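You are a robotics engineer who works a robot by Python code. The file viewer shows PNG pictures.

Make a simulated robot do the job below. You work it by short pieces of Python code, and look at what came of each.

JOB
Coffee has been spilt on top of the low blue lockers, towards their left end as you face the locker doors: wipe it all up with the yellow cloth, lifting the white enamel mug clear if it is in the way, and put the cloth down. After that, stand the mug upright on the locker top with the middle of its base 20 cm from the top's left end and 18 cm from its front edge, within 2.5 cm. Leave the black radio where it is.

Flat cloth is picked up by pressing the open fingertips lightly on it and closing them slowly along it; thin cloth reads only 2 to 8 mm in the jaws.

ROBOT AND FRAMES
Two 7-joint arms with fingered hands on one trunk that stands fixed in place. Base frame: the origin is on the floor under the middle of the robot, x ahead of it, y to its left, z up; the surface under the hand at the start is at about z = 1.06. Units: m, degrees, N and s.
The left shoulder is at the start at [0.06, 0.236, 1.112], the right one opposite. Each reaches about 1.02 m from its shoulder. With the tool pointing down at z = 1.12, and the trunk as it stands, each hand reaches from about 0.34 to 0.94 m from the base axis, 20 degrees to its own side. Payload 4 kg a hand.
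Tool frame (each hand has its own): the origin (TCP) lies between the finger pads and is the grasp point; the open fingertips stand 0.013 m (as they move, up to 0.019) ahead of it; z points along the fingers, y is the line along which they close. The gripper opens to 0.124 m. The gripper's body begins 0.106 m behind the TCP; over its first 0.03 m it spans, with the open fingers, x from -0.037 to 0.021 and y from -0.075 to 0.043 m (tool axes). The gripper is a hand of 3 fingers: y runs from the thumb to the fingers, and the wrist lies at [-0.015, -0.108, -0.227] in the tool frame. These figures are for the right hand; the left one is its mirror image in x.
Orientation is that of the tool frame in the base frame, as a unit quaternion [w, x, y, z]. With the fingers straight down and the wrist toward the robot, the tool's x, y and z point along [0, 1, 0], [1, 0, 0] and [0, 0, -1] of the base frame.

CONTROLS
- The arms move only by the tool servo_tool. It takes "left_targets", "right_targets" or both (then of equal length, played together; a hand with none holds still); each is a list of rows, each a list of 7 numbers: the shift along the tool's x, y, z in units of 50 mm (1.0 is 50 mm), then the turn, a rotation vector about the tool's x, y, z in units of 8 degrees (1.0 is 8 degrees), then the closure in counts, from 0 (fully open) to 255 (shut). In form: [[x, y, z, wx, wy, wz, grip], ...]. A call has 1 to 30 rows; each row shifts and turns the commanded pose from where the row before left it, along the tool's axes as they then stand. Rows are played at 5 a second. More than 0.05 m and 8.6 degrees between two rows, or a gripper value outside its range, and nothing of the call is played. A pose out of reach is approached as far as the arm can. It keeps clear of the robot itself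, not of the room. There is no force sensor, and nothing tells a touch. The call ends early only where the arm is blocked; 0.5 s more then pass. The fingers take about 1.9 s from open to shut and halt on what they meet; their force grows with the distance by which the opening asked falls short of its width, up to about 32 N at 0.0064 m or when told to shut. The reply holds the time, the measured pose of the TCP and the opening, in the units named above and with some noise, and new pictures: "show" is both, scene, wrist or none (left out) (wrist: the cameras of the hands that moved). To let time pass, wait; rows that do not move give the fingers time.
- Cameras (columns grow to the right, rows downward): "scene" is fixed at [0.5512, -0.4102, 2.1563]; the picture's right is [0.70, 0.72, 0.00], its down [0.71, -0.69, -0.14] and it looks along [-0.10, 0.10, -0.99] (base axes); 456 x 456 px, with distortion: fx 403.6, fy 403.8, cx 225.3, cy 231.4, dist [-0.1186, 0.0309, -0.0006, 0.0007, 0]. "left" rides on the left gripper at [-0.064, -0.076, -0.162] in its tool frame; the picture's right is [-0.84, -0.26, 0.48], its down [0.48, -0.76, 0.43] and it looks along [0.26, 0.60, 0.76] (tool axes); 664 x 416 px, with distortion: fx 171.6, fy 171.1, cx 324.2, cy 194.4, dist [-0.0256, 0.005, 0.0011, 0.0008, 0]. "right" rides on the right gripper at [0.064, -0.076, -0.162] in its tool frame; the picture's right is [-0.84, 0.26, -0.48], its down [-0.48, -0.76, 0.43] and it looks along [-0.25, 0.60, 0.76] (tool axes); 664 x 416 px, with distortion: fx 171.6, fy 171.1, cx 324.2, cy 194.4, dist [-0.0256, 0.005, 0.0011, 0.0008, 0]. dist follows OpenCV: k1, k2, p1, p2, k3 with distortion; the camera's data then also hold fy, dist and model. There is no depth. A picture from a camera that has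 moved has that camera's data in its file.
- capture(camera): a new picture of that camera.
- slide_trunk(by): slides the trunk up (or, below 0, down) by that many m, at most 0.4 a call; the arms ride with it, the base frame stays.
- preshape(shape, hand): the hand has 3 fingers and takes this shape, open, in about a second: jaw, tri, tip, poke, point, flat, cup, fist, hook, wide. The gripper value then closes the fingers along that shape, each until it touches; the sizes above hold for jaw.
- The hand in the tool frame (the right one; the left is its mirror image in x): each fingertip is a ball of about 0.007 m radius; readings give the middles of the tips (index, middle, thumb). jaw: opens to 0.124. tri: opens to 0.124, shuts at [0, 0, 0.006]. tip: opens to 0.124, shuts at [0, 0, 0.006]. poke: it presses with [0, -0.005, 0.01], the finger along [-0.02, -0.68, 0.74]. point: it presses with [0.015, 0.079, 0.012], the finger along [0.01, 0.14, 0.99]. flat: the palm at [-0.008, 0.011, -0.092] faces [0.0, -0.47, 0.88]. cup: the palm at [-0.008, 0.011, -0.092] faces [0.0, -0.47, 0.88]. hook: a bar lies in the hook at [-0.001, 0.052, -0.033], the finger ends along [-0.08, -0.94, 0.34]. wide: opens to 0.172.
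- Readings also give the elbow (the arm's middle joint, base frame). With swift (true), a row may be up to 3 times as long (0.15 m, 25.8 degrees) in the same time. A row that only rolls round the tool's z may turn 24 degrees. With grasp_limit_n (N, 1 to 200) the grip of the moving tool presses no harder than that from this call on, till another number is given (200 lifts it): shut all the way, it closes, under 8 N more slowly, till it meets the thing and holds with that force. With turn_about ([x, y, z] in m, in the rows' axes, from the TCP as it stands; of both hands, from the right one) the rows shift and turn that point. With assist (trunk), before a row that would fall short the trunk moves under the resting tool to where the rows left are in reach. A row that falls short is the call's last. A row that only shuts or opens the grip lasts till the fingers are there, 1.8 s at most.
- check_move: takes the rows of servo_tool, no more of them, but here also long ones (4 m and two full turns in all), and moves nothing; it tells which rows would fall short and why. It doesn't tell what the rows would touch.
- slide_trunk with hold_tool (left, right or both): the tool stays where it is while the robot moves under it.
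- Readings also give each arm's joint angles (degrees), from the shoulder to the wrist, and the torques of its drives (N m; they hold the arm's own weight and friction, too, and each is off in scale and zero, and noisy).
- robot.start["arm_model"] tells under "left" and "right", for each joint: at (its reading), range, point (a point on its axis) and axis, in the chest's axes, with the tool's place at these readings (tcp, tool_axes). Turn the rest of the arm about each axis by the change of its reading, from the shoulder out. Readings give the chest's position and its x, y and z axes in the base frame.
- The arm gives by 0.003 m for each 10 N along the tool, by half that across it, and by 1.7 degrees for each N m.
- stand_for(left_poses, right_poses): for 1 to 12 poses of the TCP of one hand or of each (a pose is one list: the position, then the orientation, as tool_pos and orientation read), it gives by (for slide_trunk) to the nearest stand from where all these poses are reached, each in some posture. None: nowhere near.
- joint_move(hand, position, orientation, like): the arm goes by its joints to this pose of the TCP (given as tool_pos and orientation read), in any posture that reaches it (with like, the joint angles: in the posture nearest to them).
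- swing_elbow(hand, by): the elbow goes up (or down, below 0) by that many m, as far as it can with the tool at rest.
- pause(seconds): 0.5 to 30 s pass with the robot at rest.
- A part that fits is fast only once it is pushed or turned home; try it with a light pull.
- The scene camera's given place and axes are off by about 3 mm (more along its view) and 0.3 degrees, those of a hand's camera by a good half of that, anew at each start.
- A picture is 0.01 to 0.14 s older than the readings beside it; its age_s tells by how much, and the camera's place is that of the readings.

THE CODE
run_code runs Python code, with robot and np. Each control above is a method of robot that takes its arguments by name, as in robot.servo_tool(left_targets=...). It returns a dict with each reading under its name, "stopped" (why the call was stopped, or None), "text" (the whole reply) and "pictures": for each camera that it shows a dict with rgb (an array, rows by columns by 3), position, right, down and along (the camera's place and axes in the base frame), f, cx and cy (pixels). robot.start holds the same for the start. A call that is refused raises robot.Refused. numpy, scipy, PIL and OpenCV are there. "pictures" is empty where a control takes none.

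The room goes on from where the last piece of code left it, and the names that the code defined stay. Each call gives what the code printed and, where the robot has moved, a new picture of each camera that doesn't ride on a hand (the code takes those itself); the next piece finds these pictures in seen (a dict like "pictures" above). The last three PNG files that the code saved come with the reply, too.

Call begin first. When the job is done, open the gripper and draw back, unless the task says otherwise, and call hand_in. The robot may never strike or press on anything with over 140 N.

Request:
begin()

```text
The code runs in /workdir/runs/start0.
time_s: 0.0
left_tool_pos: [0.5192, -0.0149, 1.3003]
left_orientation: [0.001, 0.708, 0.707, -0.001]
left_finger_gap: 0.1235
left_shape: jaw
left_fingertips: [[-0.0082, 0.0686, 0.005], [0.0087, 0.0687, 0.0048], [-0.0005, -0.0696, 0.0022]]
left_joint angles: [-46.1, 14.4, 0.1, 91.8, -43.4, 65.2, 55.3]
left_joint torques: [-5.76, -11.61, 2.25, -10.07, -0.33, -0.55, -0.02]
left_elbow: [0.157, 0.2724, 1.4988]
right_tool_pos: [0.3862, -0.4024, 1.317]
right_orientation: [0.0, 0.708, 0.706, 0.001]
right_finger_gap: 0.1239
right_shape: jaw
right_fingertips: [[0.0085, 0.0687, 0.0046], [-0.0086, 0.0684, 0.0054], [0.0001, -0.0691, 0.0016]]
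right_joint angles: [-7.6, -26.8, -7.2, 107.7, -21.9, 61.7, -2.8]
right_joint torques: [0.17, 0.21, 5.01, -6.95, 0.12, -0.8, -0.06]
right_elbow: [-0.0837, -0.385, 1.4537]
trunk travel left (down, up): [-0.475, 0.115]
chest position: [0.0009, -0.0008, 1.1115]
chest axes: [[1.0, 0.0004, -0.0007], [-0.0004, 1.0, 0.0008], [0.0007, -0.0008, 1.0]]
at 0 s; pictures: scene
```

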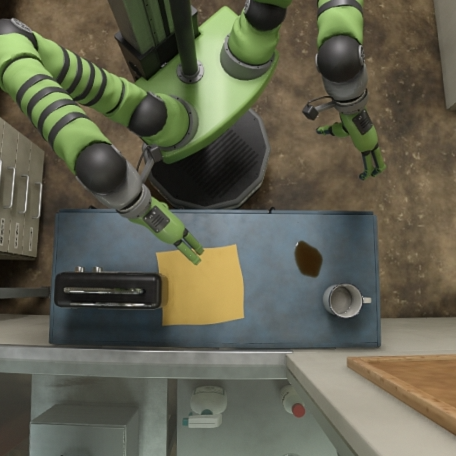

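```python
import cv2, json
from PIL import Image
print(robot.start.keys())
print(json.dumps(robot.start['arm_model'], default=lambda o: np.array(o).tolist()))
for k,v in robot.start['pictures'].items():
    print(k, {a:b for a,b in v.items() if a!='rgb'})
def save(p,name,s=2):
    im=Image.fromarray(np.array(p['rgb']).astype(np.uint8))
    im=im.resize((int(im.width*s),int(im.height*s)),Image.BICUBIC); im.save(name)
S0=robot.capture(camera='scene')['pictures']['scene']
L0=robot.capture(camera='left')['pictures']['left']
R0=robot.capture(camera='right')['pictures']['right']
save(S0,'s.png',3); save(L0,'l.png'); save(R0,'r.png')
for v in (S0,L0,R0): print({a:b for a,b in v.items() if a!='rgb'})
```

```text
dict_keys(['stopped', 'text', 'time_s', 'left_tool_pos', 'left_orientation', 'left_finger_gap', 'left_shape', 'left_fingertips', 'left_joint angles', 'left_joint torques', 'left_elbow', 'right_tool_pos', 'right_orientation', 'right_finger_gap', 'right_shape', 'right_fingertips', 'right_joint angles', 'right_joint torques', 'right_elbow', 'trunk travel left (down, up)', 'chest position', 'chest axes', 'pictures', 'arm_model'])
{"left": {"at": [-46.08, 14.42, 0.07, 91.78, -43.43, 65.16, 55.31], "range": [[-129.0, 129.0], [-84.0, 118.0], [-147.0, 147.0], [2.0, 147.0], [-164.0, 164.0], [-115.0, 115.0], [-172.0, 172.0]], "point": [[0.0593, 0.1773, -0.1615], [0.0592, 0.2365, 0.0001], [0.0797, 0.2561, 0.116], [0.154, 0.2727, 0.3866], [0.2406, 0.1895, 0.4219], [0.4086, 0.001, 0.4159], [0.4508, 0.001, 0.36]], "axis": [[-0.0007, 0.3436, 0.9391], [0.7205, 0.6514, -0.2378], [-0.1721, -0.1643, -0.9713], [0.7214, 0.6505, -0.2378], [-0.6652, 0.7463, 0.0236], [0.6564, 0.5694, 0.4949], [-0.6024, 0.0007, 0.7982]], "slides": [false, false, false, false, false, false, false], "tcp": [0.5164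, -0.0143, 0.1893], "tool_axes": [[0.0001, 1.0, -0.0008], [1.0, -0.0001, 0.0007], [0.0007, -0.0008, -1.0]]}, "right": {"at": [-7.59, -26.84, -7.22, 107.66, -21.87, 61.69, -2.82], "range": [[-129.0, 129.0], [-84.0, 118.0], [-147.0, 147.0], [2.0, 147.0], [-164.0, 164.0], [-115.0, 115.0], [-172.0, 172.0]], "point": [[0.0593, -0.1758, -0.1612], [0.0592, -0.2347, 0.0005], [0.0058, -0.2778, 0.0981], [-0.0838, -0.3847, 0.3421], [0.0274, -0.4052, 0.3956], [0.2769, -0.4162, 0.4338], [0.319, -0.4162, 0.3779]], "axis": [[0.0007, 0.3422, -0.9397], [-0.1323, 0.9314, 0.3391], [-0.4481, -0.3613, 0.8177], [-0.0201, 0.9185, 0.3948], [0.9876, -0.0433, 0.1511], [0.0394, 0.9988, 0.0288], [0.6023, -0.0007, -0.7983]], "slides": [false, false, false, false, false, false, false], "tcp": [0.3846, -0.4013, 0.2071], "tool_axes": [[0.0001, 1.0, -0.0008], [1.0, -0.0001, 0.0006], [0.0006, -0.0008, -1.0]]}}
scene {'position': array([ 0.5512, -0.4102,  2.1563]), 'right': array([0.6987, 0.7154, 0.    ]), 'down': array([ 0.7086, -0.6922, -0.137 ]), 'along': array([-0.098 ,  0.0957, -0.9906]), 'f': 403.6, 'cx': 225.3, 'cy': 231.4, 'fy': 403.8, 'dist': array([-0.1186,  0.0309, -0.0006,  0.0007,  0.    ]), 'model': 'radial', 'age_s': 0.114}
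right {'position': array([ 0.3107, -0.3391,  1.4788]), 'right': array([ 0.257 , -0.8388,  0.48  ]), 'down': array([-0.7613, -0.4816, -0.4342]), 'along': array([ 0.5955, -0.2538, -0.7623]), 'f': 171.6, 'cx': 324.2, 'cy': 194.4, 'fy': 171.1, 'dist': array([-0.0256,  0.005 ,  0.0011,  0.0008,  0.    ]), 'model': 'radial', 'age_s': 0.085}
left {'position': array([ 0.4424, -0.0805,  1.4621]), 'right': array([-0.2557, -0.8375, -0.483 ]), 'down': array([-0.7608,  0.4826, -0.4338]), 'along': array([ 0.5965,  0.2565, -0.7606]), 'f': 171.6, 'cx': 324.2, 'cy': 194.4, 'fy': 171.1, 'dist': array([-0.0256,  0.005 ,  0.0011,  0.0008,  0.    ]), 'model': 'radial', 'age_s': 0.108}
{'position': array([ 0.5512, -0.4102,  2.1563]), 'right': array([0.6987, 0.7154, 0.    ]), 'down': array([ 0.7086, -0.6922, -0.137 ]), 'along': array([-0.098 ,  0.0957, -0.9906]), 'f': 403.6, 'cx': 225.3, 'cy': 231.4, 'fy': 403.8, 'dist': array([-0.1186,  0.0309, -0.0006,  0.0007,  0.    ]), 'model': 'radial', 'age_s': 0.114}
{'position': array([ 0.4424, -0.0805,  1.4621]), 'right': array([-0.2557, -0.8375, -0.483 ]), 'down': array([-0.7608,  0.4826, -0.4338]), 'along': array([ 0.5965,  0.2565, -0.7606]), 'f': 171.6, 'cx': 324.2, 'cy': 194.4, 'fy': 171.1, 'dist': array([-0.0256,  0.005 ,  0.0011,  0.0008,  0.    ]), 'model': 'radial', 'age_s': 0.108}
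{'position': array([ 0.3107, -0.3391,  1.4788]), 'right': array([ 0.257 , -0.8388,  0.48  ]), 'down': array([-0.7613, -0.4816, -0.4342]), 'along': array([ 0.5955, -0.2538, -0.7623]), 'f': 171.6, 'cx': 324.2, 'cy': 194.4, 'fy': 171.1, 'dist': array([-0.0256,  0.005 ,  0.0011,  0.0008,  0.    ]), 'model': 'radial', 'age_s': 0.085}
at 0 s; pictures: s.png, l.png, r.png
```

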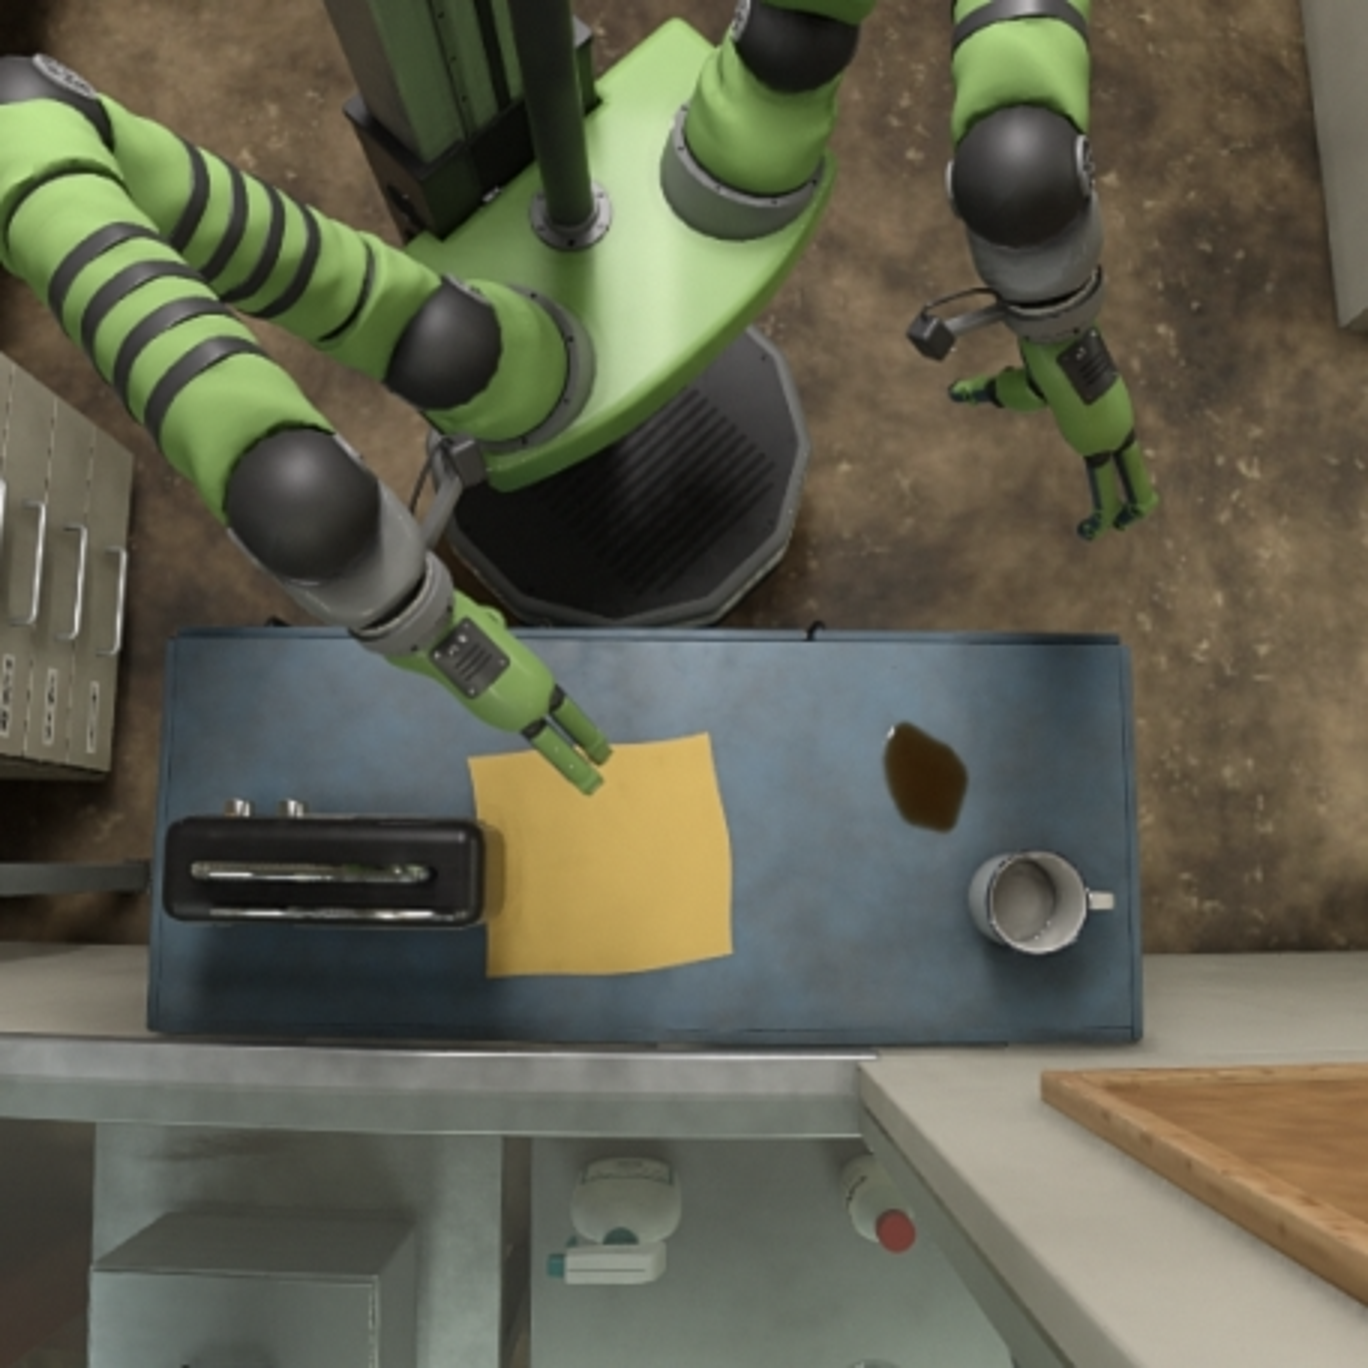

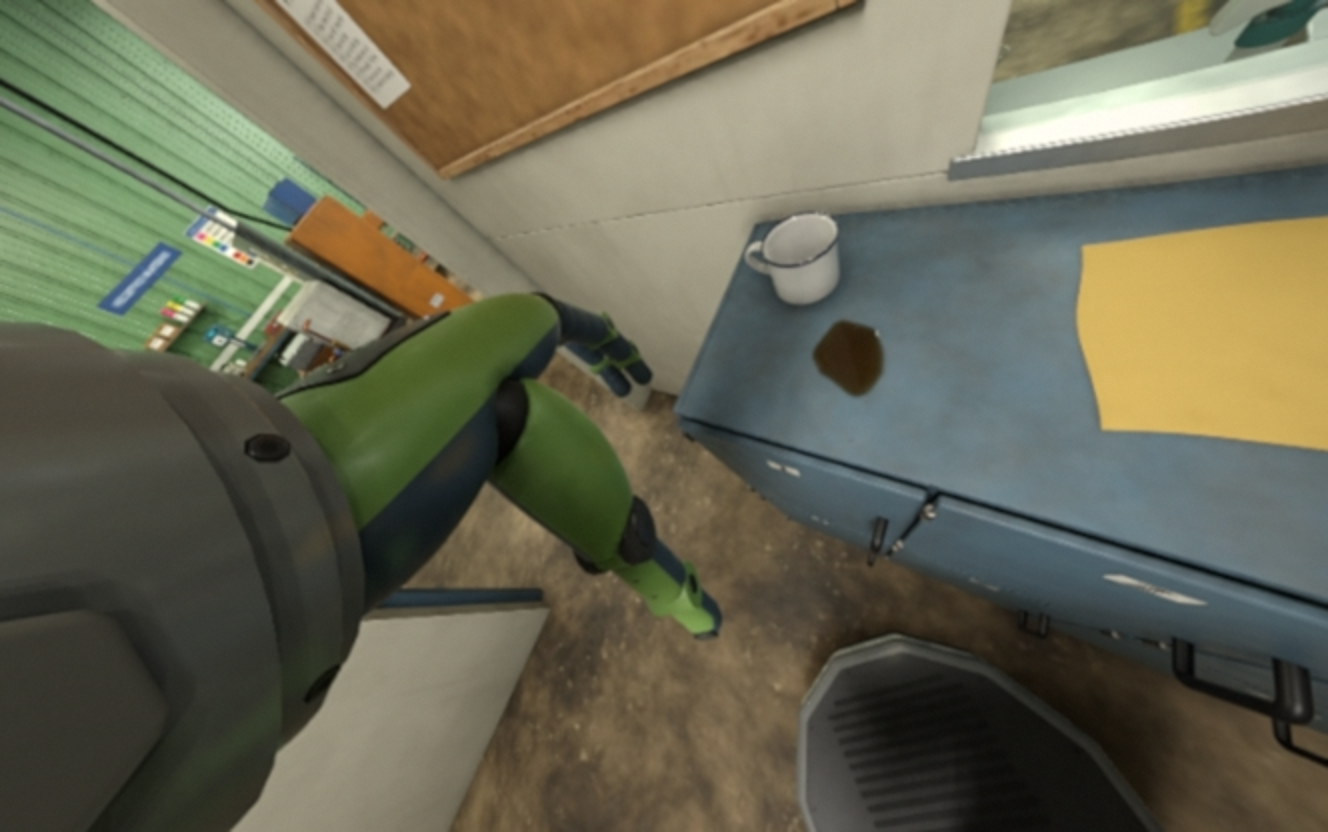

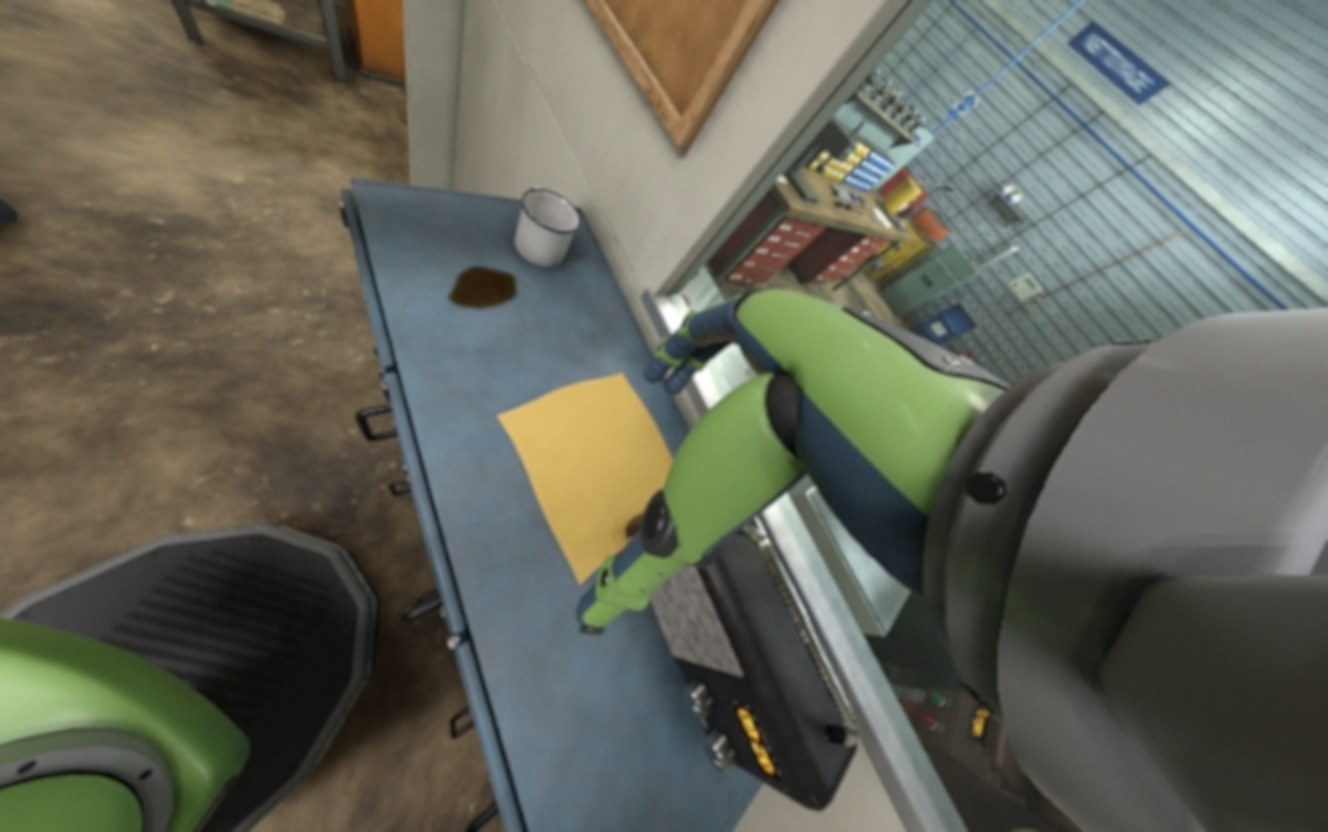

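```python
from scipy.spatial.transform import Rotation as Rot
def Kof(p): return np.array([[p['f'],0,p['cx']],[0,p.get('fy',p['f']),p['cy']],[0,0,1.]])
def ray(p,u,v):
    n=cv2.undistortPointsIter(np.array([[[u,v]]],float),Kof(p),np.array(p['dist'],float),None,None,(cv2.TERM_CRITERIA_COUNT|cv2.TERM_CRITERIA_EPS,100,1e-9))[0,0]
    d=n[0]*np.array(p['right'])+n[1]*np.array(p['down'])+np.array(p['along'])
    return np.array(p['position']),d/np.linalg.norm(d)
def onz(p,u,v,z):
    o,d=ray(p,u,v); return o+d*(z-o[2])/d[2]
def proj(p,X):
    X=np.atleast_2d(X)-np.array(p['position'])
    C=np.stack([X@p['right'],X@p['down'],X@p['along']],1)
    return cv2.projectPoints(C,np.zeros(3),np.zeros(3),Kof(p),np.array(p['dist'],float))[0][:,0]
def tri(obs):
    A=np.zeros((3,3));b=np.zeros(3);rs=[]
    for p,u,v in obs:
        o,d=ray(p,u,v);M=np.eye(3)-np.outer(d,d);A+=M;b+=M@o;rs.append((o,M))
    X=np.linalg.solve(A,b)
    return X,[round(float(np.linalg.norm(M@(X-o))),4) for o,M in rs]
def crop(p,box,name,s=6):
    im=Image.fromarray(np.array(p['rgb']).astype(np.uint8)).crop(box)
    im.resize((im.width*s,im.height*s),Image.BICUBIC).save(name)
np.set_printoptions(precision=4,suppress=True)
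def f3(u,v): return ((u+.5)/3-.5,(v+.5)/3-.5)
def f2(u,v): return ((u+.5)/2-.5,(v+.5)/2-.5)
print('cloth c1',tri([(S0,*f3(709,733)),(L0,*f2(1102,429)),(R0,*f2(498,415))]))
print('cloth c2',tri([(S0,*f3(733,953)),(L0,*f2(1083,245)),(R0,*f2(622,374))]))
print('cloth c3',tri([(S0,*f3(469,758)),(R0,*f2(580,584))]))
print('spill',tri([(S0,*f3(925,778)),(L0,*f2(850,357)),(R0,*f2(483,287))]))
print('corner FL',tri([(S0,*f3(1129,646)),(L0,*f2(676,411)),(R0,*f2(352,181))]))
crop(S0,(120,230,260,350),'c1.png',8)
crop(R0,(270,200,450,416),'c2.png',5)
crop(L0,(320,80,480,240),'c3.png',6)
```

```text
cloth c1 (array([ 0.4873, -0.3065,  1.0592]), [0.0012, 0.0008, 0.0012])
cloth c2 (array([ 0.6429, -0.4309,  1.0566]), [0.0013, 0.0019, 0.0025])
cloth c3 (array([ 0.351 , -0.4796,  1.05  ]), [0.0017, 0.0017])
spill (array([ 0.6535, -0.1942,  1.0556]), [0.0021, 0.0018, 0.0024])
corner FL (array([0.7055, 0.0317, 1.0506]), [0.0021, 0.0021, 0.0007])
at 0 s; pictures: c1.png, c2.png, c3.png
```

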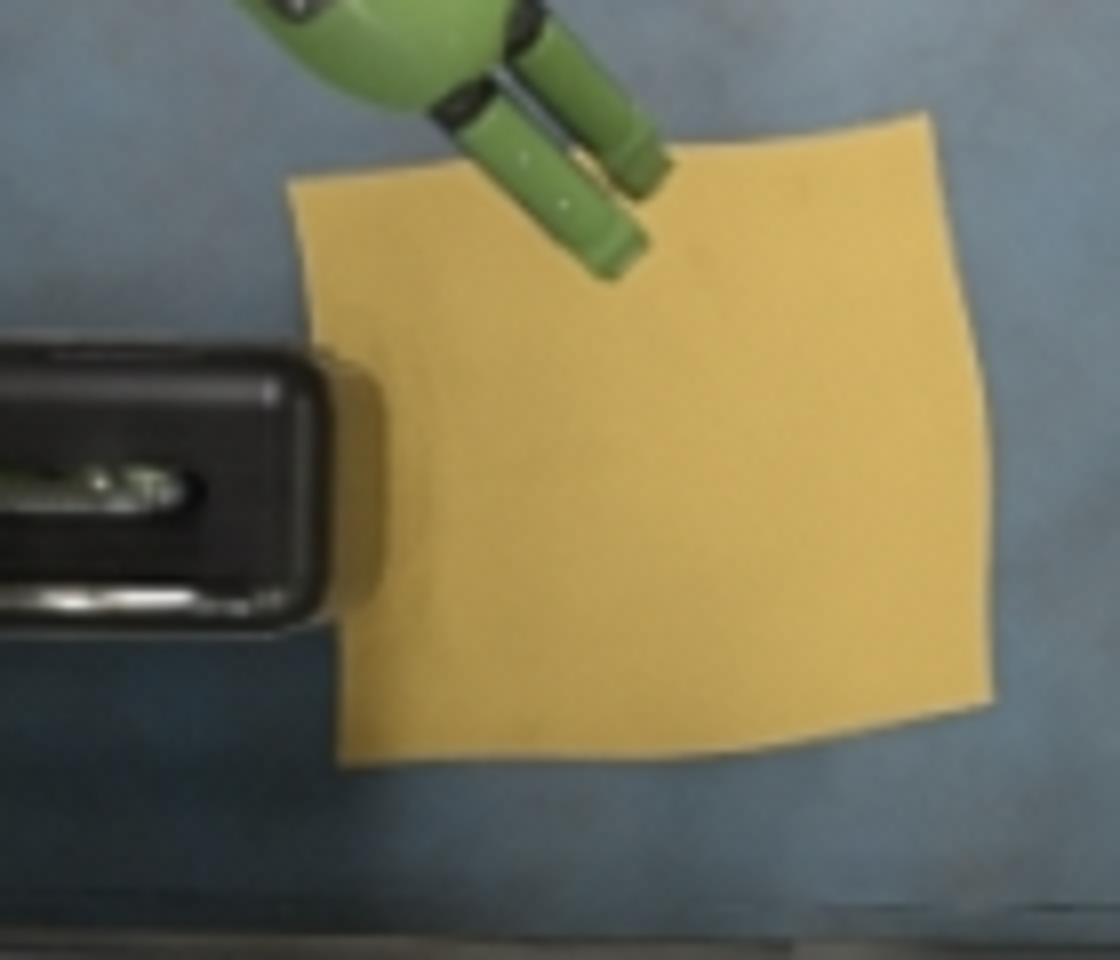

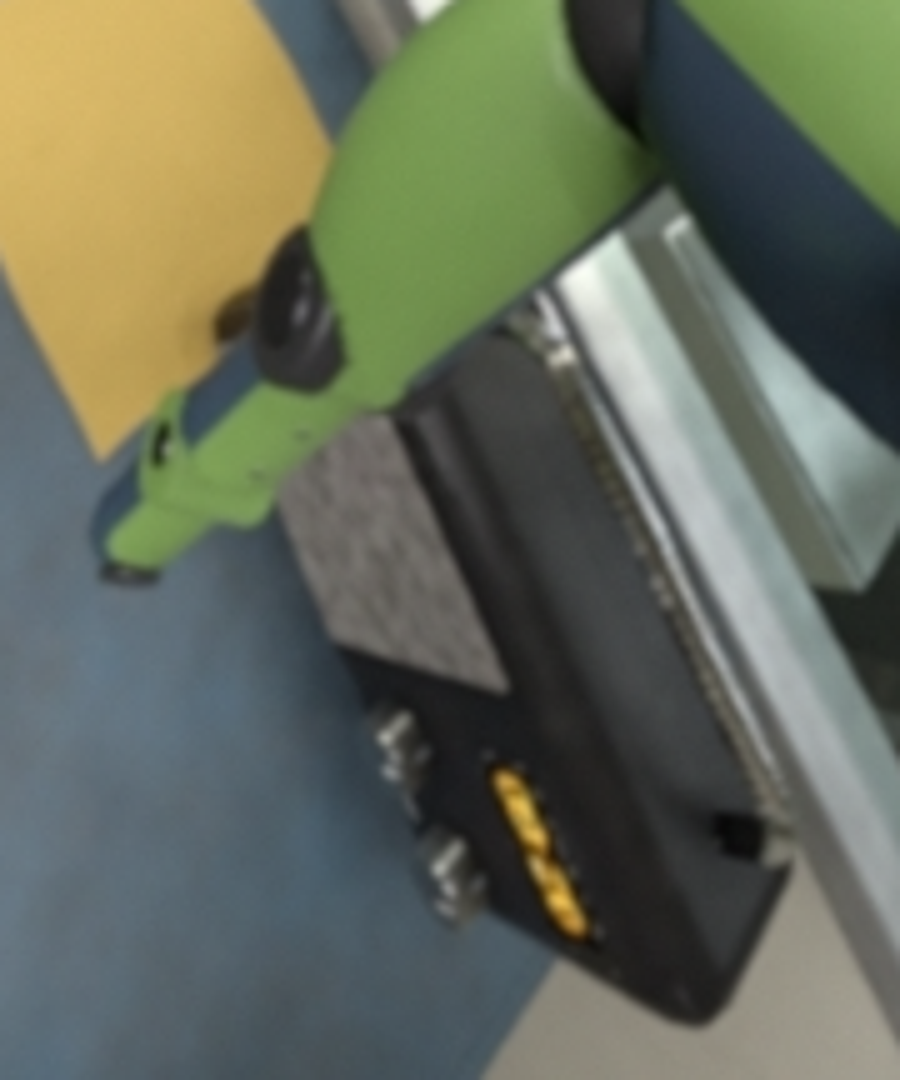

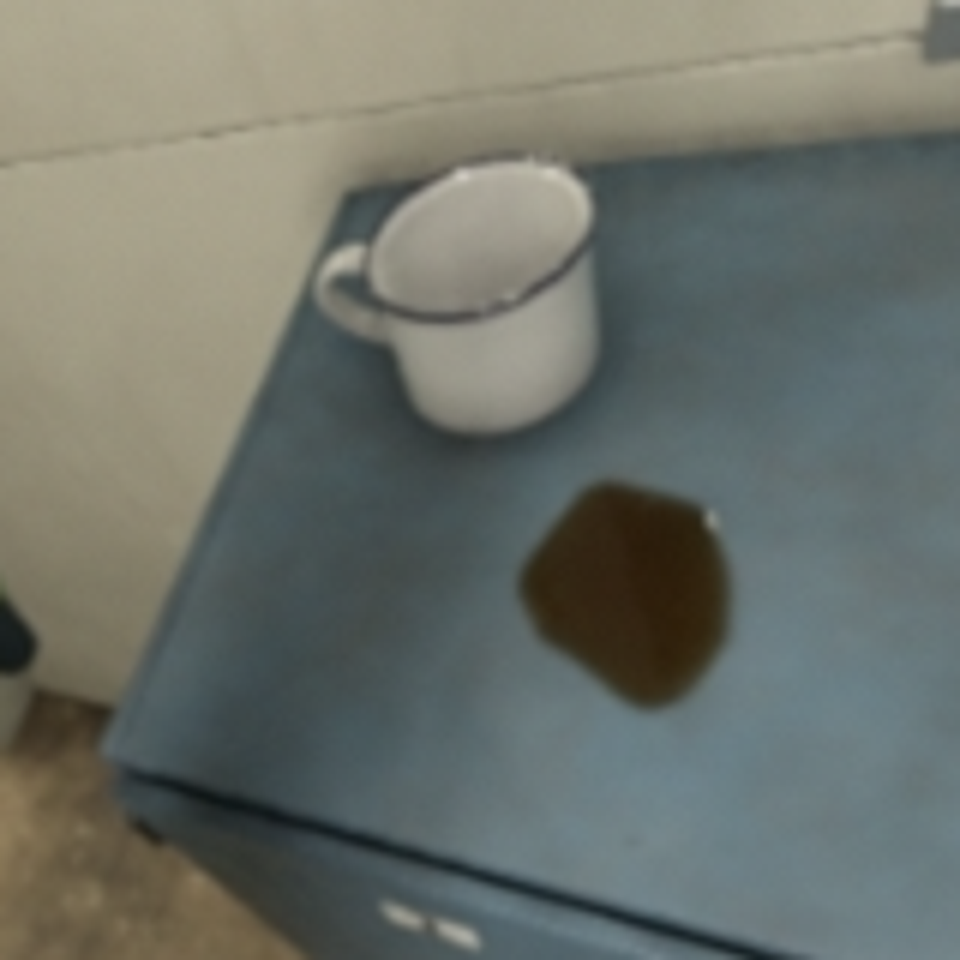

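```python
ZT=1.057
for n,(u,v) in dict(FL=(1130,646),BL=(1142,1040),FR=(168,639),BR=(148,1030),c1=(709,733),c2=(733,953),c3=(469,758),c4=(488,977),radioA=(505,850),radioB=(505,900),sp=(925,778),mug=(1022,900)).items():
    print(n,onz(S0,*f3(u,v),ZT))
```

```text
FL [0.7058 0.032  1.057 ]
BL [ 0.9617 -0.2231  1.057 ]
FR [ 0.0689 -0.6101  1.057 ]
BR [ 0.3259 -0.8641  1.057 ]
c1 [ 0.4878 -0.3074  1.057 ]
c2 [ 0.6442 -0.4309  1.057 ]
c3 [ 0.3511 -0.4804  1.057 ]
c4 [ 0.5065 -0.6033  1.057 ]
radioA [ 0.4349 -0.5141  1.057 ]
radioB [ 0.4674 -0.545   1.057 ]
sp [ 0.6552 -0.1953  1.057 ]
mug [ 0.7952 -0.2112  1.057 ]
at 0 s; pictures: none, as the robot has not moved
```

```python
FL=np.array([0.7058,0.032,0]); EA=np.array([-0.7043,-0.7100,0]); EA/=np.linalg.norm(EA); EB=np.array([-EA[1],EA[0],0]); EZ=np.array([0,0,1.])
print(EB)
def W(a,b,z): return FL+a*EA+b*EB+np.array([0,0,z])
def AB(X): X=np.array(X); return np.array([(X-FL)@EA,(X-FL)@EB,X[2]])
def rect(p,name,a0=-0.05,a1=0.95,b0=-0.08,b1=0.42,z=None,res=0.0008,grid=True):
    z=ZT if z is None else z
    A=np.arange(a0,a1,res);B=np.arange(b1,b0,-res)
    AA,BB=np.meshgrid(A,B)
    X=FL+AA.reshape(-1,1)*EA+BB.reshape(-1,1)*EB+np.array([0,0,z])
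    Xc=X-np.array(p['position']); zc=Xc@p['along']
    x=(Xc@p['right'])/zc;y=(Xc@p['down'])/zc
    k1,k2,p1,p2,k3=p['dist'];r2=x*x+y*y;rad=1+k1*r2+k2*r2**2+k3*r2**3
    xd=x*rad+2*p1*x*y+p2*(r2+2*x*x);yd=y*rad+p1*(r2+2*y*y)+2*p2*x*y
    u=p['f']*xd+p['cx'];v=p.get('fy',p['f'])*yd+p['cy'];u[zc<=0.01]=-10
    im=cv2.remap(np.array(p['rgb']).astype(np.uint8),u.reshape(AA.shape).astype(np.float32),v.reshape(AA.shape).astype(np.float32),cv2.INTER_CUBIC)
    raw=im.copy()
    if grid:
        for a in np.arange(np.ceil(a0/0.05)*0.05,a1,0.05):
            for b in np.arange(np.ceil(b0/0.05)*0.05,b1,0.05):
                c=(int(round((a-a0)/res)),int(round((b1-b)/res)))
                cv2.drawMarker(im,c,(255,0,0),cv2.MARKER_CROSS,7,1)
            cv2.putText(im,'%.2f'%a,(int((a-a0)/res)-15,12),0,0.4,(255,255,0),1)
        for b in np.arange(np.ceil(b0/0.05)*0.05,b1,0.05):
            cv2.putText(im,'%.2f'%b,(0,int((b1-b)/res)+4),0,0.4,(255,255,0),1)
    if name: Image.fromarray(im).save(name)
    return raw
rect(S0,'rs.png');rect(L0,'rl.png');rect(R0,'rr.png')
print(AB(robot.start['left_tool_pos']),AB(robot.start['right_tool_pos']),AB([0.06,0.236,1.112]),AB([0.06,-0.236,1.112]))
```

```text
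[ 0.71   -0.7043  0.    ]
[ 0.1647 -0.0994  1.3003] [0.5335 0.079  1.317 ] [ 0.31   -0.6022  1.112 ] [ 0.6451 -0.2697  1.112 ]
at 0 s; pictures: rs.png, rl.png, rr.png
```

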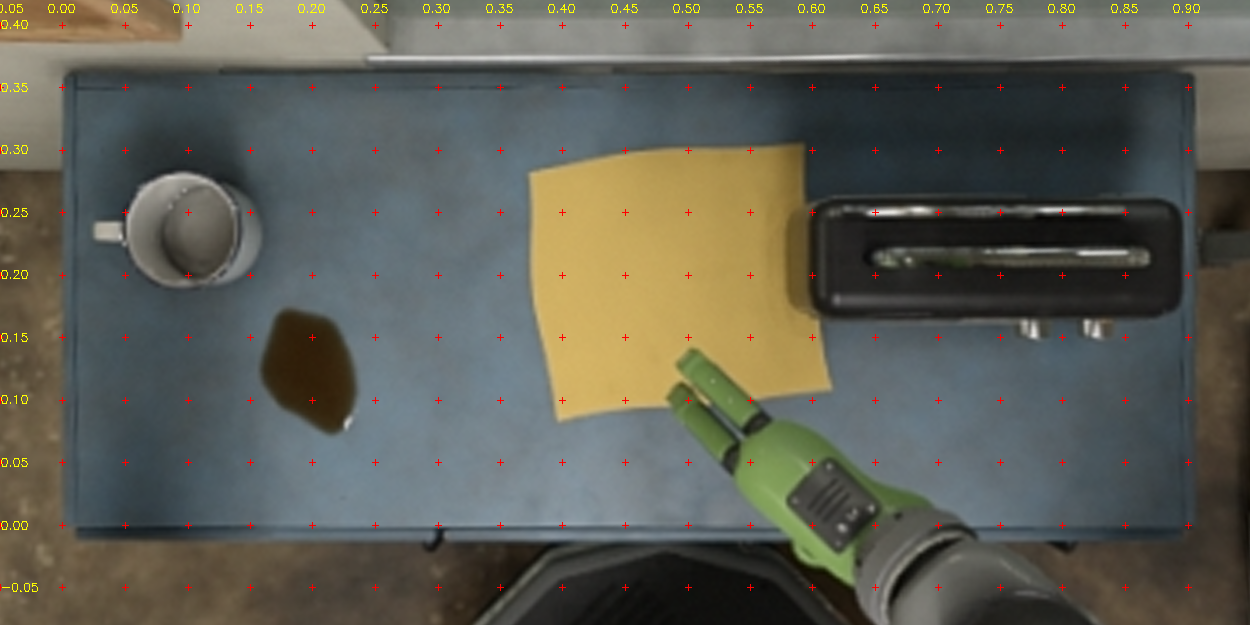

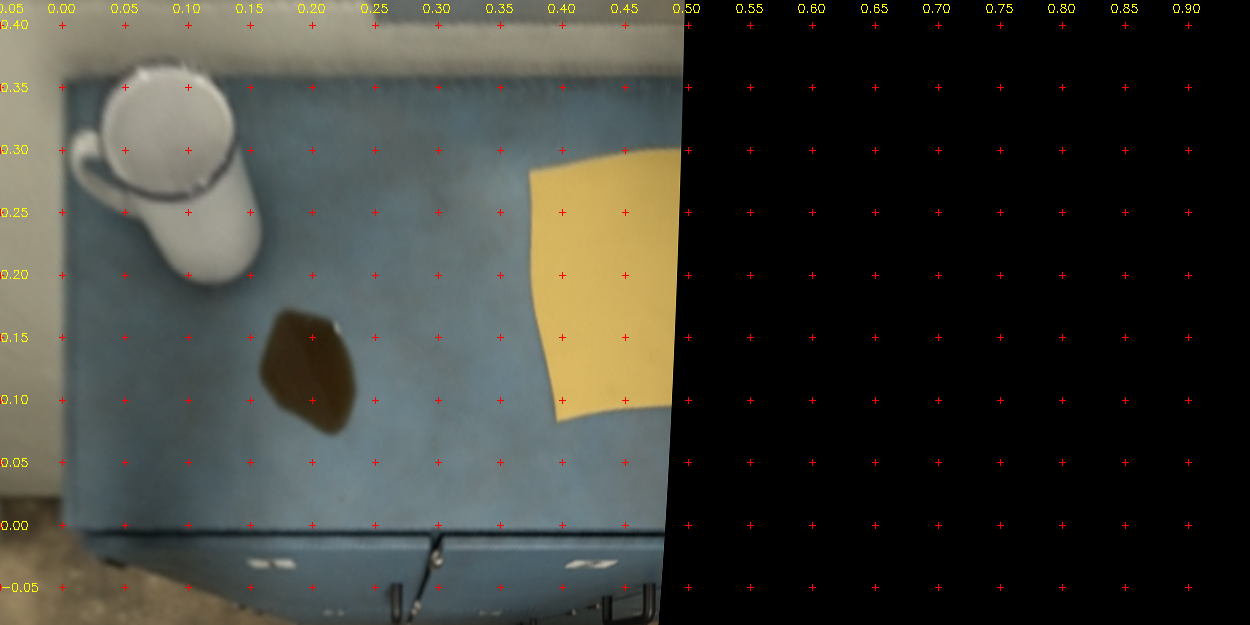

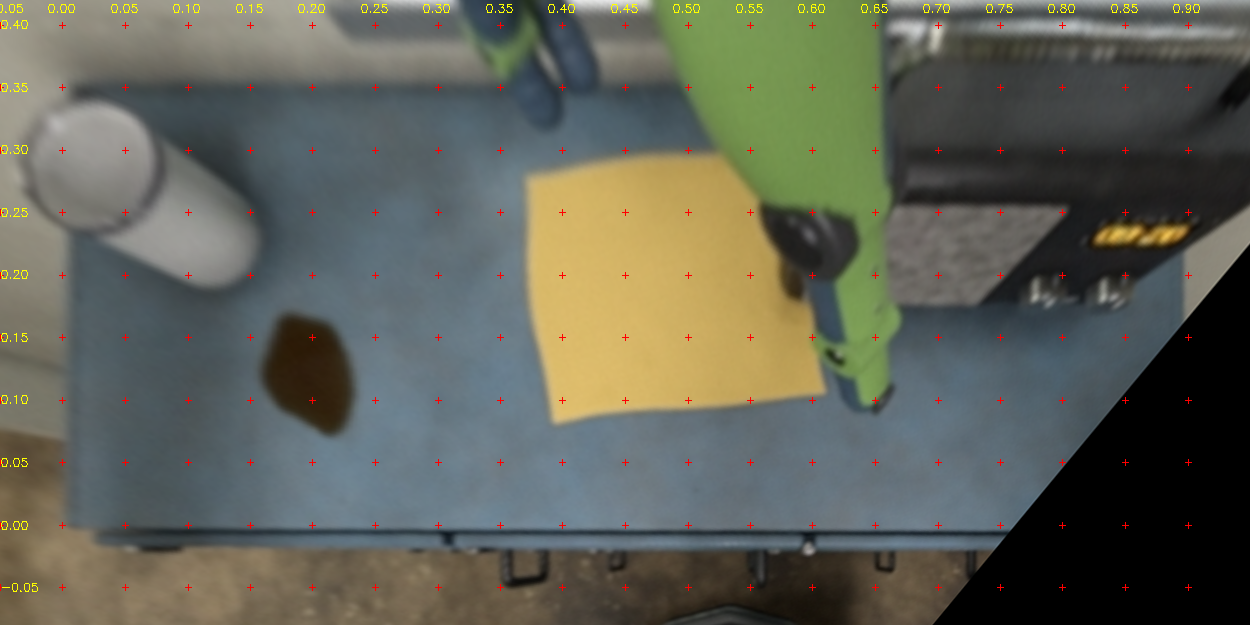

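```python
def q2R(q): return Rot.from_quat([q[1],q[2],q[3],q[0]]).as_matrix()
def R2q(R):
    q=Rot.from_matrix(R).as_quat(); return [float(q[3]),float(q[0]),float(q[1]),float(q[2])]
R_DOWN=np.array([[0,1,0],[1,0,0],[0,0,-1.]]).T
def Rz(d): return Rot.from_euler('z',d,degrees=True).as_matrix()
def ORI(yaw,pitch=0,roll=0):
    # yaw: heading of tool y in base; pitch>0: fingers lean forward (toward tool y); roll: about tool y
    return Rz(yaw)@R_DOWN@Rot.from_euler('x',-pitch,degrees=True).as_matrix()@Rot.from_euler('y',roll,degrees=True).as_matrix()
print(ORI(0,20))
LAST=robot.start
CMD={h:[np.array(robot.start[h+'_tool_pos']),q2R(robot.start[h+'_orientation'])] for h in('left','right')}
GRIP={'left':0,'right':0}
def meas(h,r=None):
    r=r or LAST
    return np.array(r[h+'_tool_pos']),q2R(r[h+'_orientation'])
def sync(h): CMD[h]=list(meas(h))
def mkrows(start,wps,grip0,step=0.03,astep=6,n=None):
    # wps: list of (pos,R,grip[,nrows])
    p,R=start; rows=[]; g=grip0
    for w in wps:
        p1=p if w[0] is None else np.array(w[0],float); R1=R if w[1] is None else w[1]; g1=g if w[2] is None else w[2]
        rv=Rot.from_matrix(R.T@R1).as_rotvec()
        k=max(1,int(np.ceil(np.linalg.norm(p1-p)/step-1e-6)),int(np.ceil(np.degrees(np.linalg.norm(rv))/astep-1e-6)))
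        if len(w)>3: k=max(k,w[3])
        dR=Rot.from_rotvec(rv/k).as_matrix(); Rc=R.copy()
        for i in range(k):
            d=Rc.T@((p1-p)/k)
            rows.append([*map(float,d/0.05),*map(float,np.degrees(rv/k)/8),float(g+(g1-g)*(i+1)/k)])
            Rc=Rc@dR
        p,R,g=p1,R1,g1
    return rows,(p,R),g
def rep(h,r=None):
    r=r or LAST
    p,R=meas(h,r)
    print(h,'t',r['time_s'],'AB',AB(p),'err mm',np.round((AB(p)-AB(CMD[h][0]))*1000,1),'rot err',np.round(np.degrees(Rot.from_matrix(CMD[h][1].T@R).as_rotvec()),1),'gap',r[h+'_finger_gap'],'stopped',r['stopped'])
    print('   q',r[h+'_joint angles'],'tau',r[h+'_joint torques'],'elbowAB',AB(r[h+'_elbow']))
def go(h,wps,step=0.03,astep=6,quiet=False,**kw):
    global LAST
    rows,end,g=mkrows(CMD[h],wps,GRIP[h],step,astep)
    for i in range(0,len(rows),30):
        r=robot.servo_tool(**{h+'_targets':rows[i:i+30]},**kw); LAST=r
        if r['stopped']:
            print('STOPPED',r['text']); GRIP[h]=rows[min(i+29,len(rows)-1)][6]; sync(h); return r
    CMD[h]=list(end);GRIP[h]=g
    if not quiet: rep(h)
    return r
def chk(h,wps,start=None):
    rows,end,g=mkrows(start or CMD[h],wps,GRIP[h],0.1,20)
    r=robot.check_move(**{h+'_targets':rows}); print(r['text']); return r
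def cap(c): return robot.capture(camera=c)['pictures'][c]
chk('left',[(W(0.28,0.05,1.26),ORI(-55,10),None)])
print(robot.stand_for(left_poses=[[*W(0.117,0.235,1.11),*R2q(ORI(-45,20))]])['text'])
print(robot.stand_for(right_poses=[[*W(0.117,0.235,1.11),*R2q(ORI(-45,0))]])['text'])
```

```text
[[ 0.      0.9397  0.342 ]
 [ 1.      0.      0.    ]
 [ 0.      0.342  -0.9397]]
every row is in reach
left fingertips at the last pose, as now bent (base frame): [[0.576, -0.263, 1.267], [0.59, -0.253, 1.267], [0.504, -0.146, 1.246]]
by: 0.1
by: 0.1
at 0 s; pictures: scene
```

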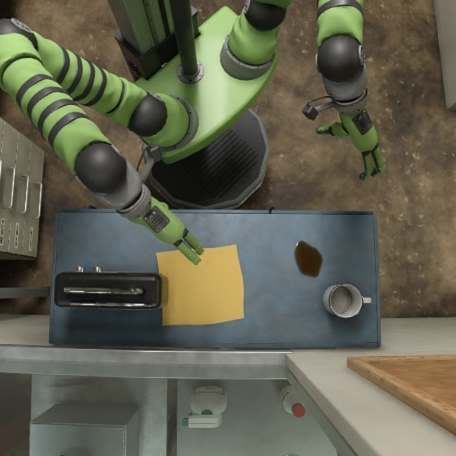

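```python
LAST=robot.slide_trunk(by=0.1); print(LAST['text'])
sync('left');sync('right')
go('left',[(W(0.30,0.04,1.27),ORI(-55,10),None)])
L1=cap('left'); save(L1,'l.png'); rect(L1,'rl.png')
```

```text
time_s: 1.9
left_tool_pos: [0.518, -0.0154, 1.3994]
left_orientation: [0.0, 0.708, 0.707, -0.001]
left_finger_gap: 0.1235
left_shape: jaw
left_fingertips: [[-0.0082, 0.0686, 0.005], [0.0087, 0.0687, 0.0048], [-0.0005, -0.0696, 0.0022]]
left_joint angles: [-46.2, 14.5, -0.1, 91.4, -43.3, 65.5, 55.0]
left_joint torques: [-5.85, -11.44, 2.38, -10.29, -0.29, -0.5, -0.06]
left_elbow: [0.1575, 0.2691, 1.5966]
right_tool_pos: [0.3871, -0.4029, 1.4168]
right_orientation: [-0.001, 0.708, 0.706, 0.001]
right_finger_gap: 0.1239
right_shape: jaw
right_fingertips: [[0.0085, 0.0687, 0.0046], [-0.0086, 0.0684, 0.0054], [0.0001, -0.0691, 0.0016]]
right_joint angles: [-7.6, -26.7, -7.0, 107.3, -21.8, 62.1, -2.8]
right_joint torques: [0.06, 0.54, 5.18, -7.1, 0.2, -0.72, -0.05]
right_elbow: [-0.0831, -0.3855, 1.5494]
trunk travel left (down, up): [-0.575, 0.015]
chest position: [0.0002, -0.0004, 1.2094]
chest axes: [[1.0, 0.0, -0.0007], [0.0, 1.0, 0.0008], [0.0007, -0.0008, 1.0]]
left t 5.3 AB [0.299  0.0388 1.2718] err mm [-1.  -1.2  1.8] rot err [-0.1  0.1 -0.2] gap 0.1235 stopped None
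   q [-30.7, 30.0, 18.9, 97.3, -32.1, 24.6, 10.9] tau [-6.95, -18.74, 4.12, -9.87, 0.22, -0.87, -0.07] elbowAB [ 0.1816 -0.4615  1.5617]
at 5 s; pictures: scene, l.png, rl.png
```

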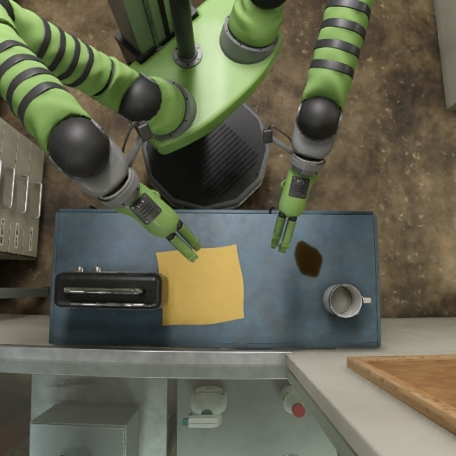

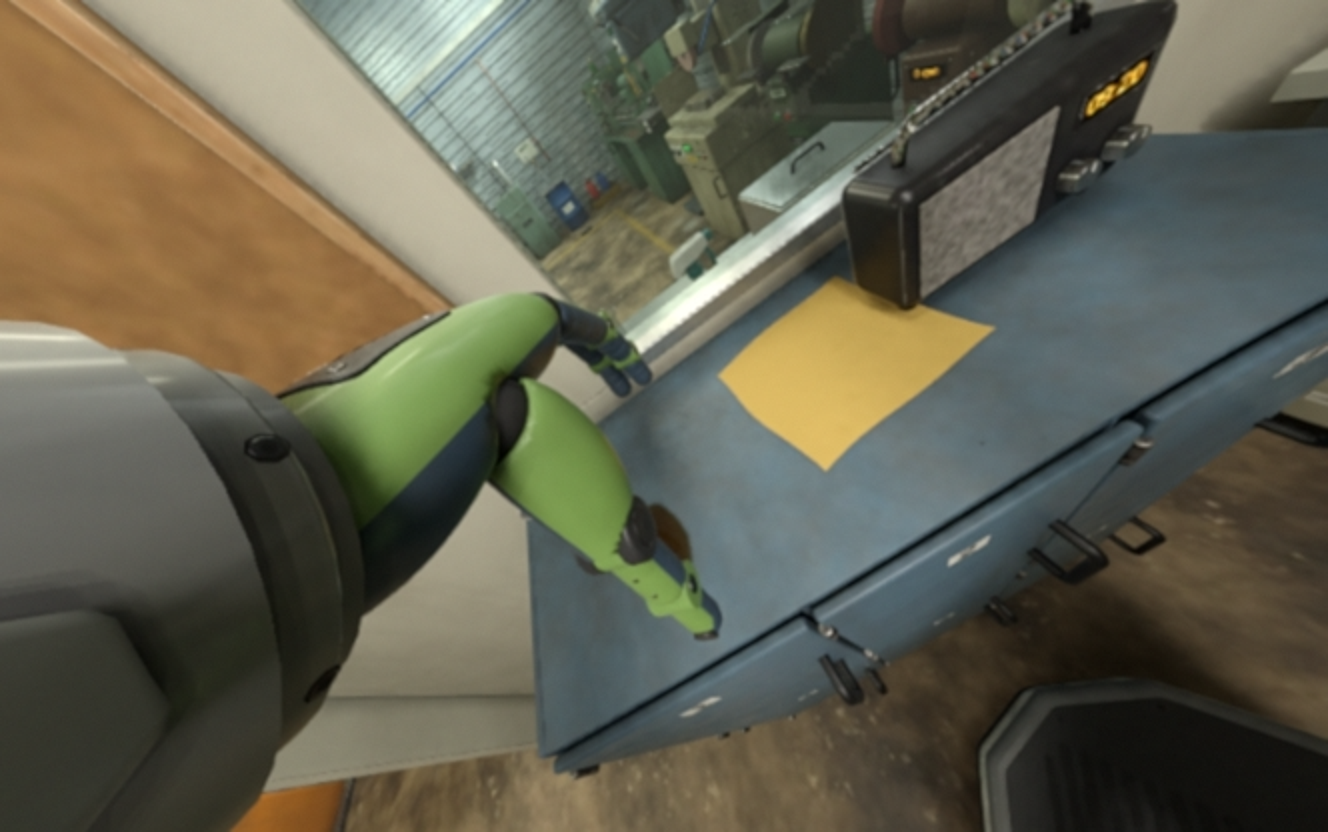

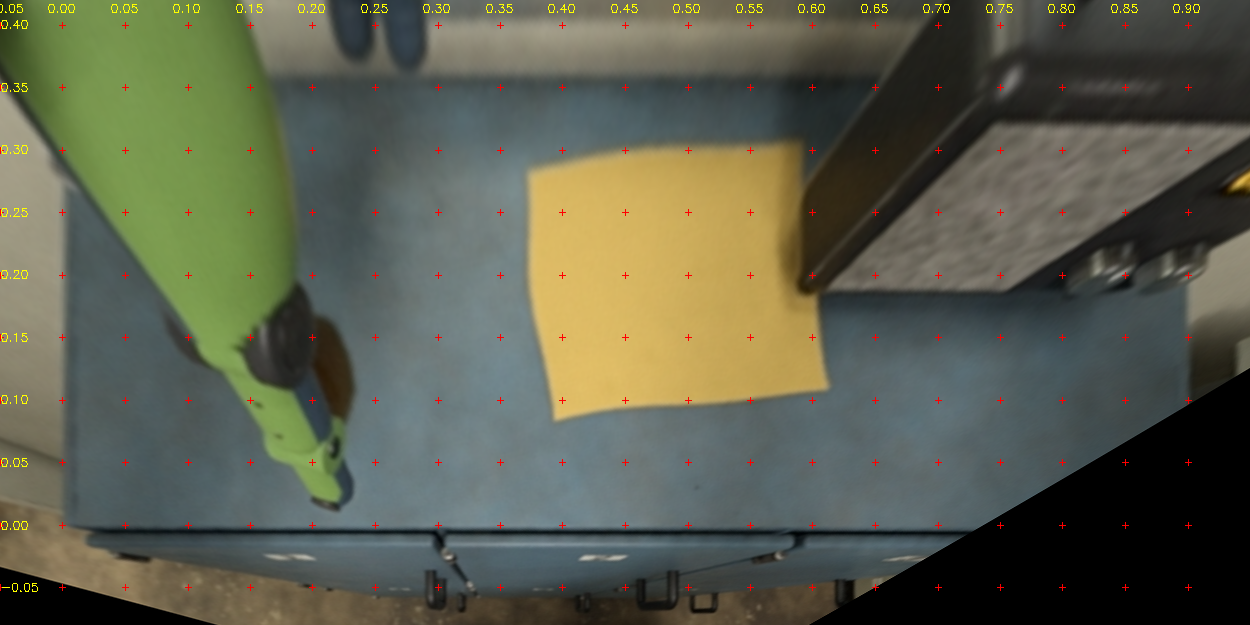

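```python
crop(L1,(390,60,520,190),'c1.png',7)
chk('left',[(W(0.42,0.06,1.16),ORI(-65,50),None)])
```

```text
every row is in reach
left fingertips at the last pose, as now bent (base frame): [[0.466, -0.355, 1.21], [0.482, -0.347, 1.211], [0.435, -0.269, 1.107]]
at 5 s; pictures: scene, c1.png
```

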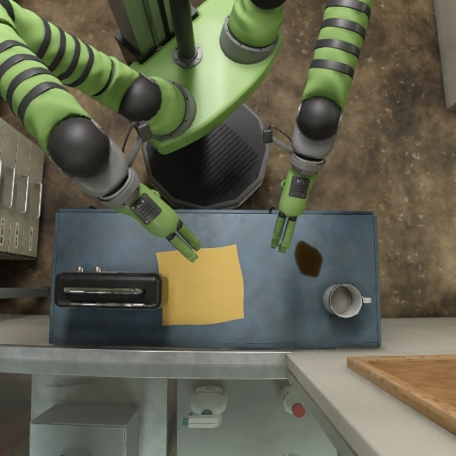

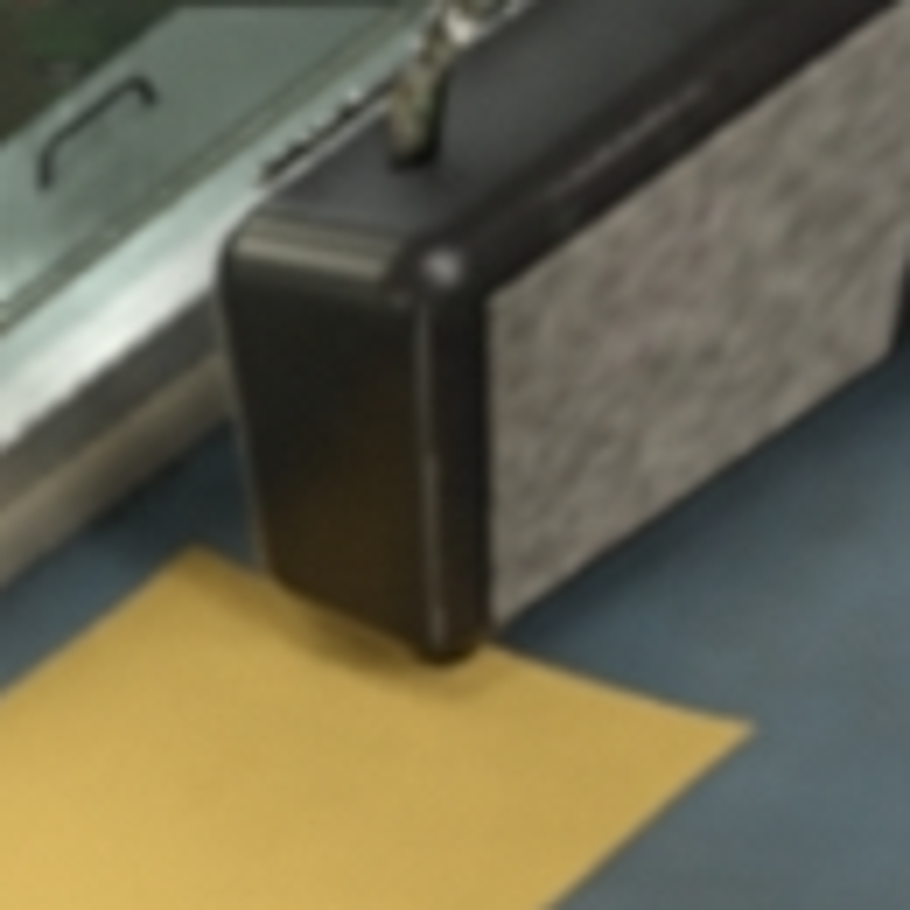

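```python
go('left',[(W(0.38,0.03,1.22),ORI(-62,35),None),(W(0.42,0.06,1.155),ORI(-65,50),None)])
L2=cap('left'); save(L2,'l.png'); print(AB(L2['position']))
c=proj(L2,W(0.62,0.18,1.07))[0]; print(c)
crop(L2,(int(c[0])-80,int(c[1])-60,int(c[0])+80,int(c[1])+60),'c1.png',7)
```

```text
left t 7.5 AB [0.418  0.0588 1.1561] err mm [-2.  -1.2  1.1] rot err [0.1 0.4 0.2] gap 0.1241 stopped None
   q [-56.3, 45.7, -13.4, 123.0, -21.5, -60.5, 5.0] tau [-6.14, -19.1, 0.93, -6.74, 0.16, -1.35, 0.06] elbowAB [ 0.2918 -0.367   1.534 ]
[ 0.419  -0.1239  1.2015]
[433.3924 203.4247]
at 7 s; pictures: scene, l.png, c1.png
```

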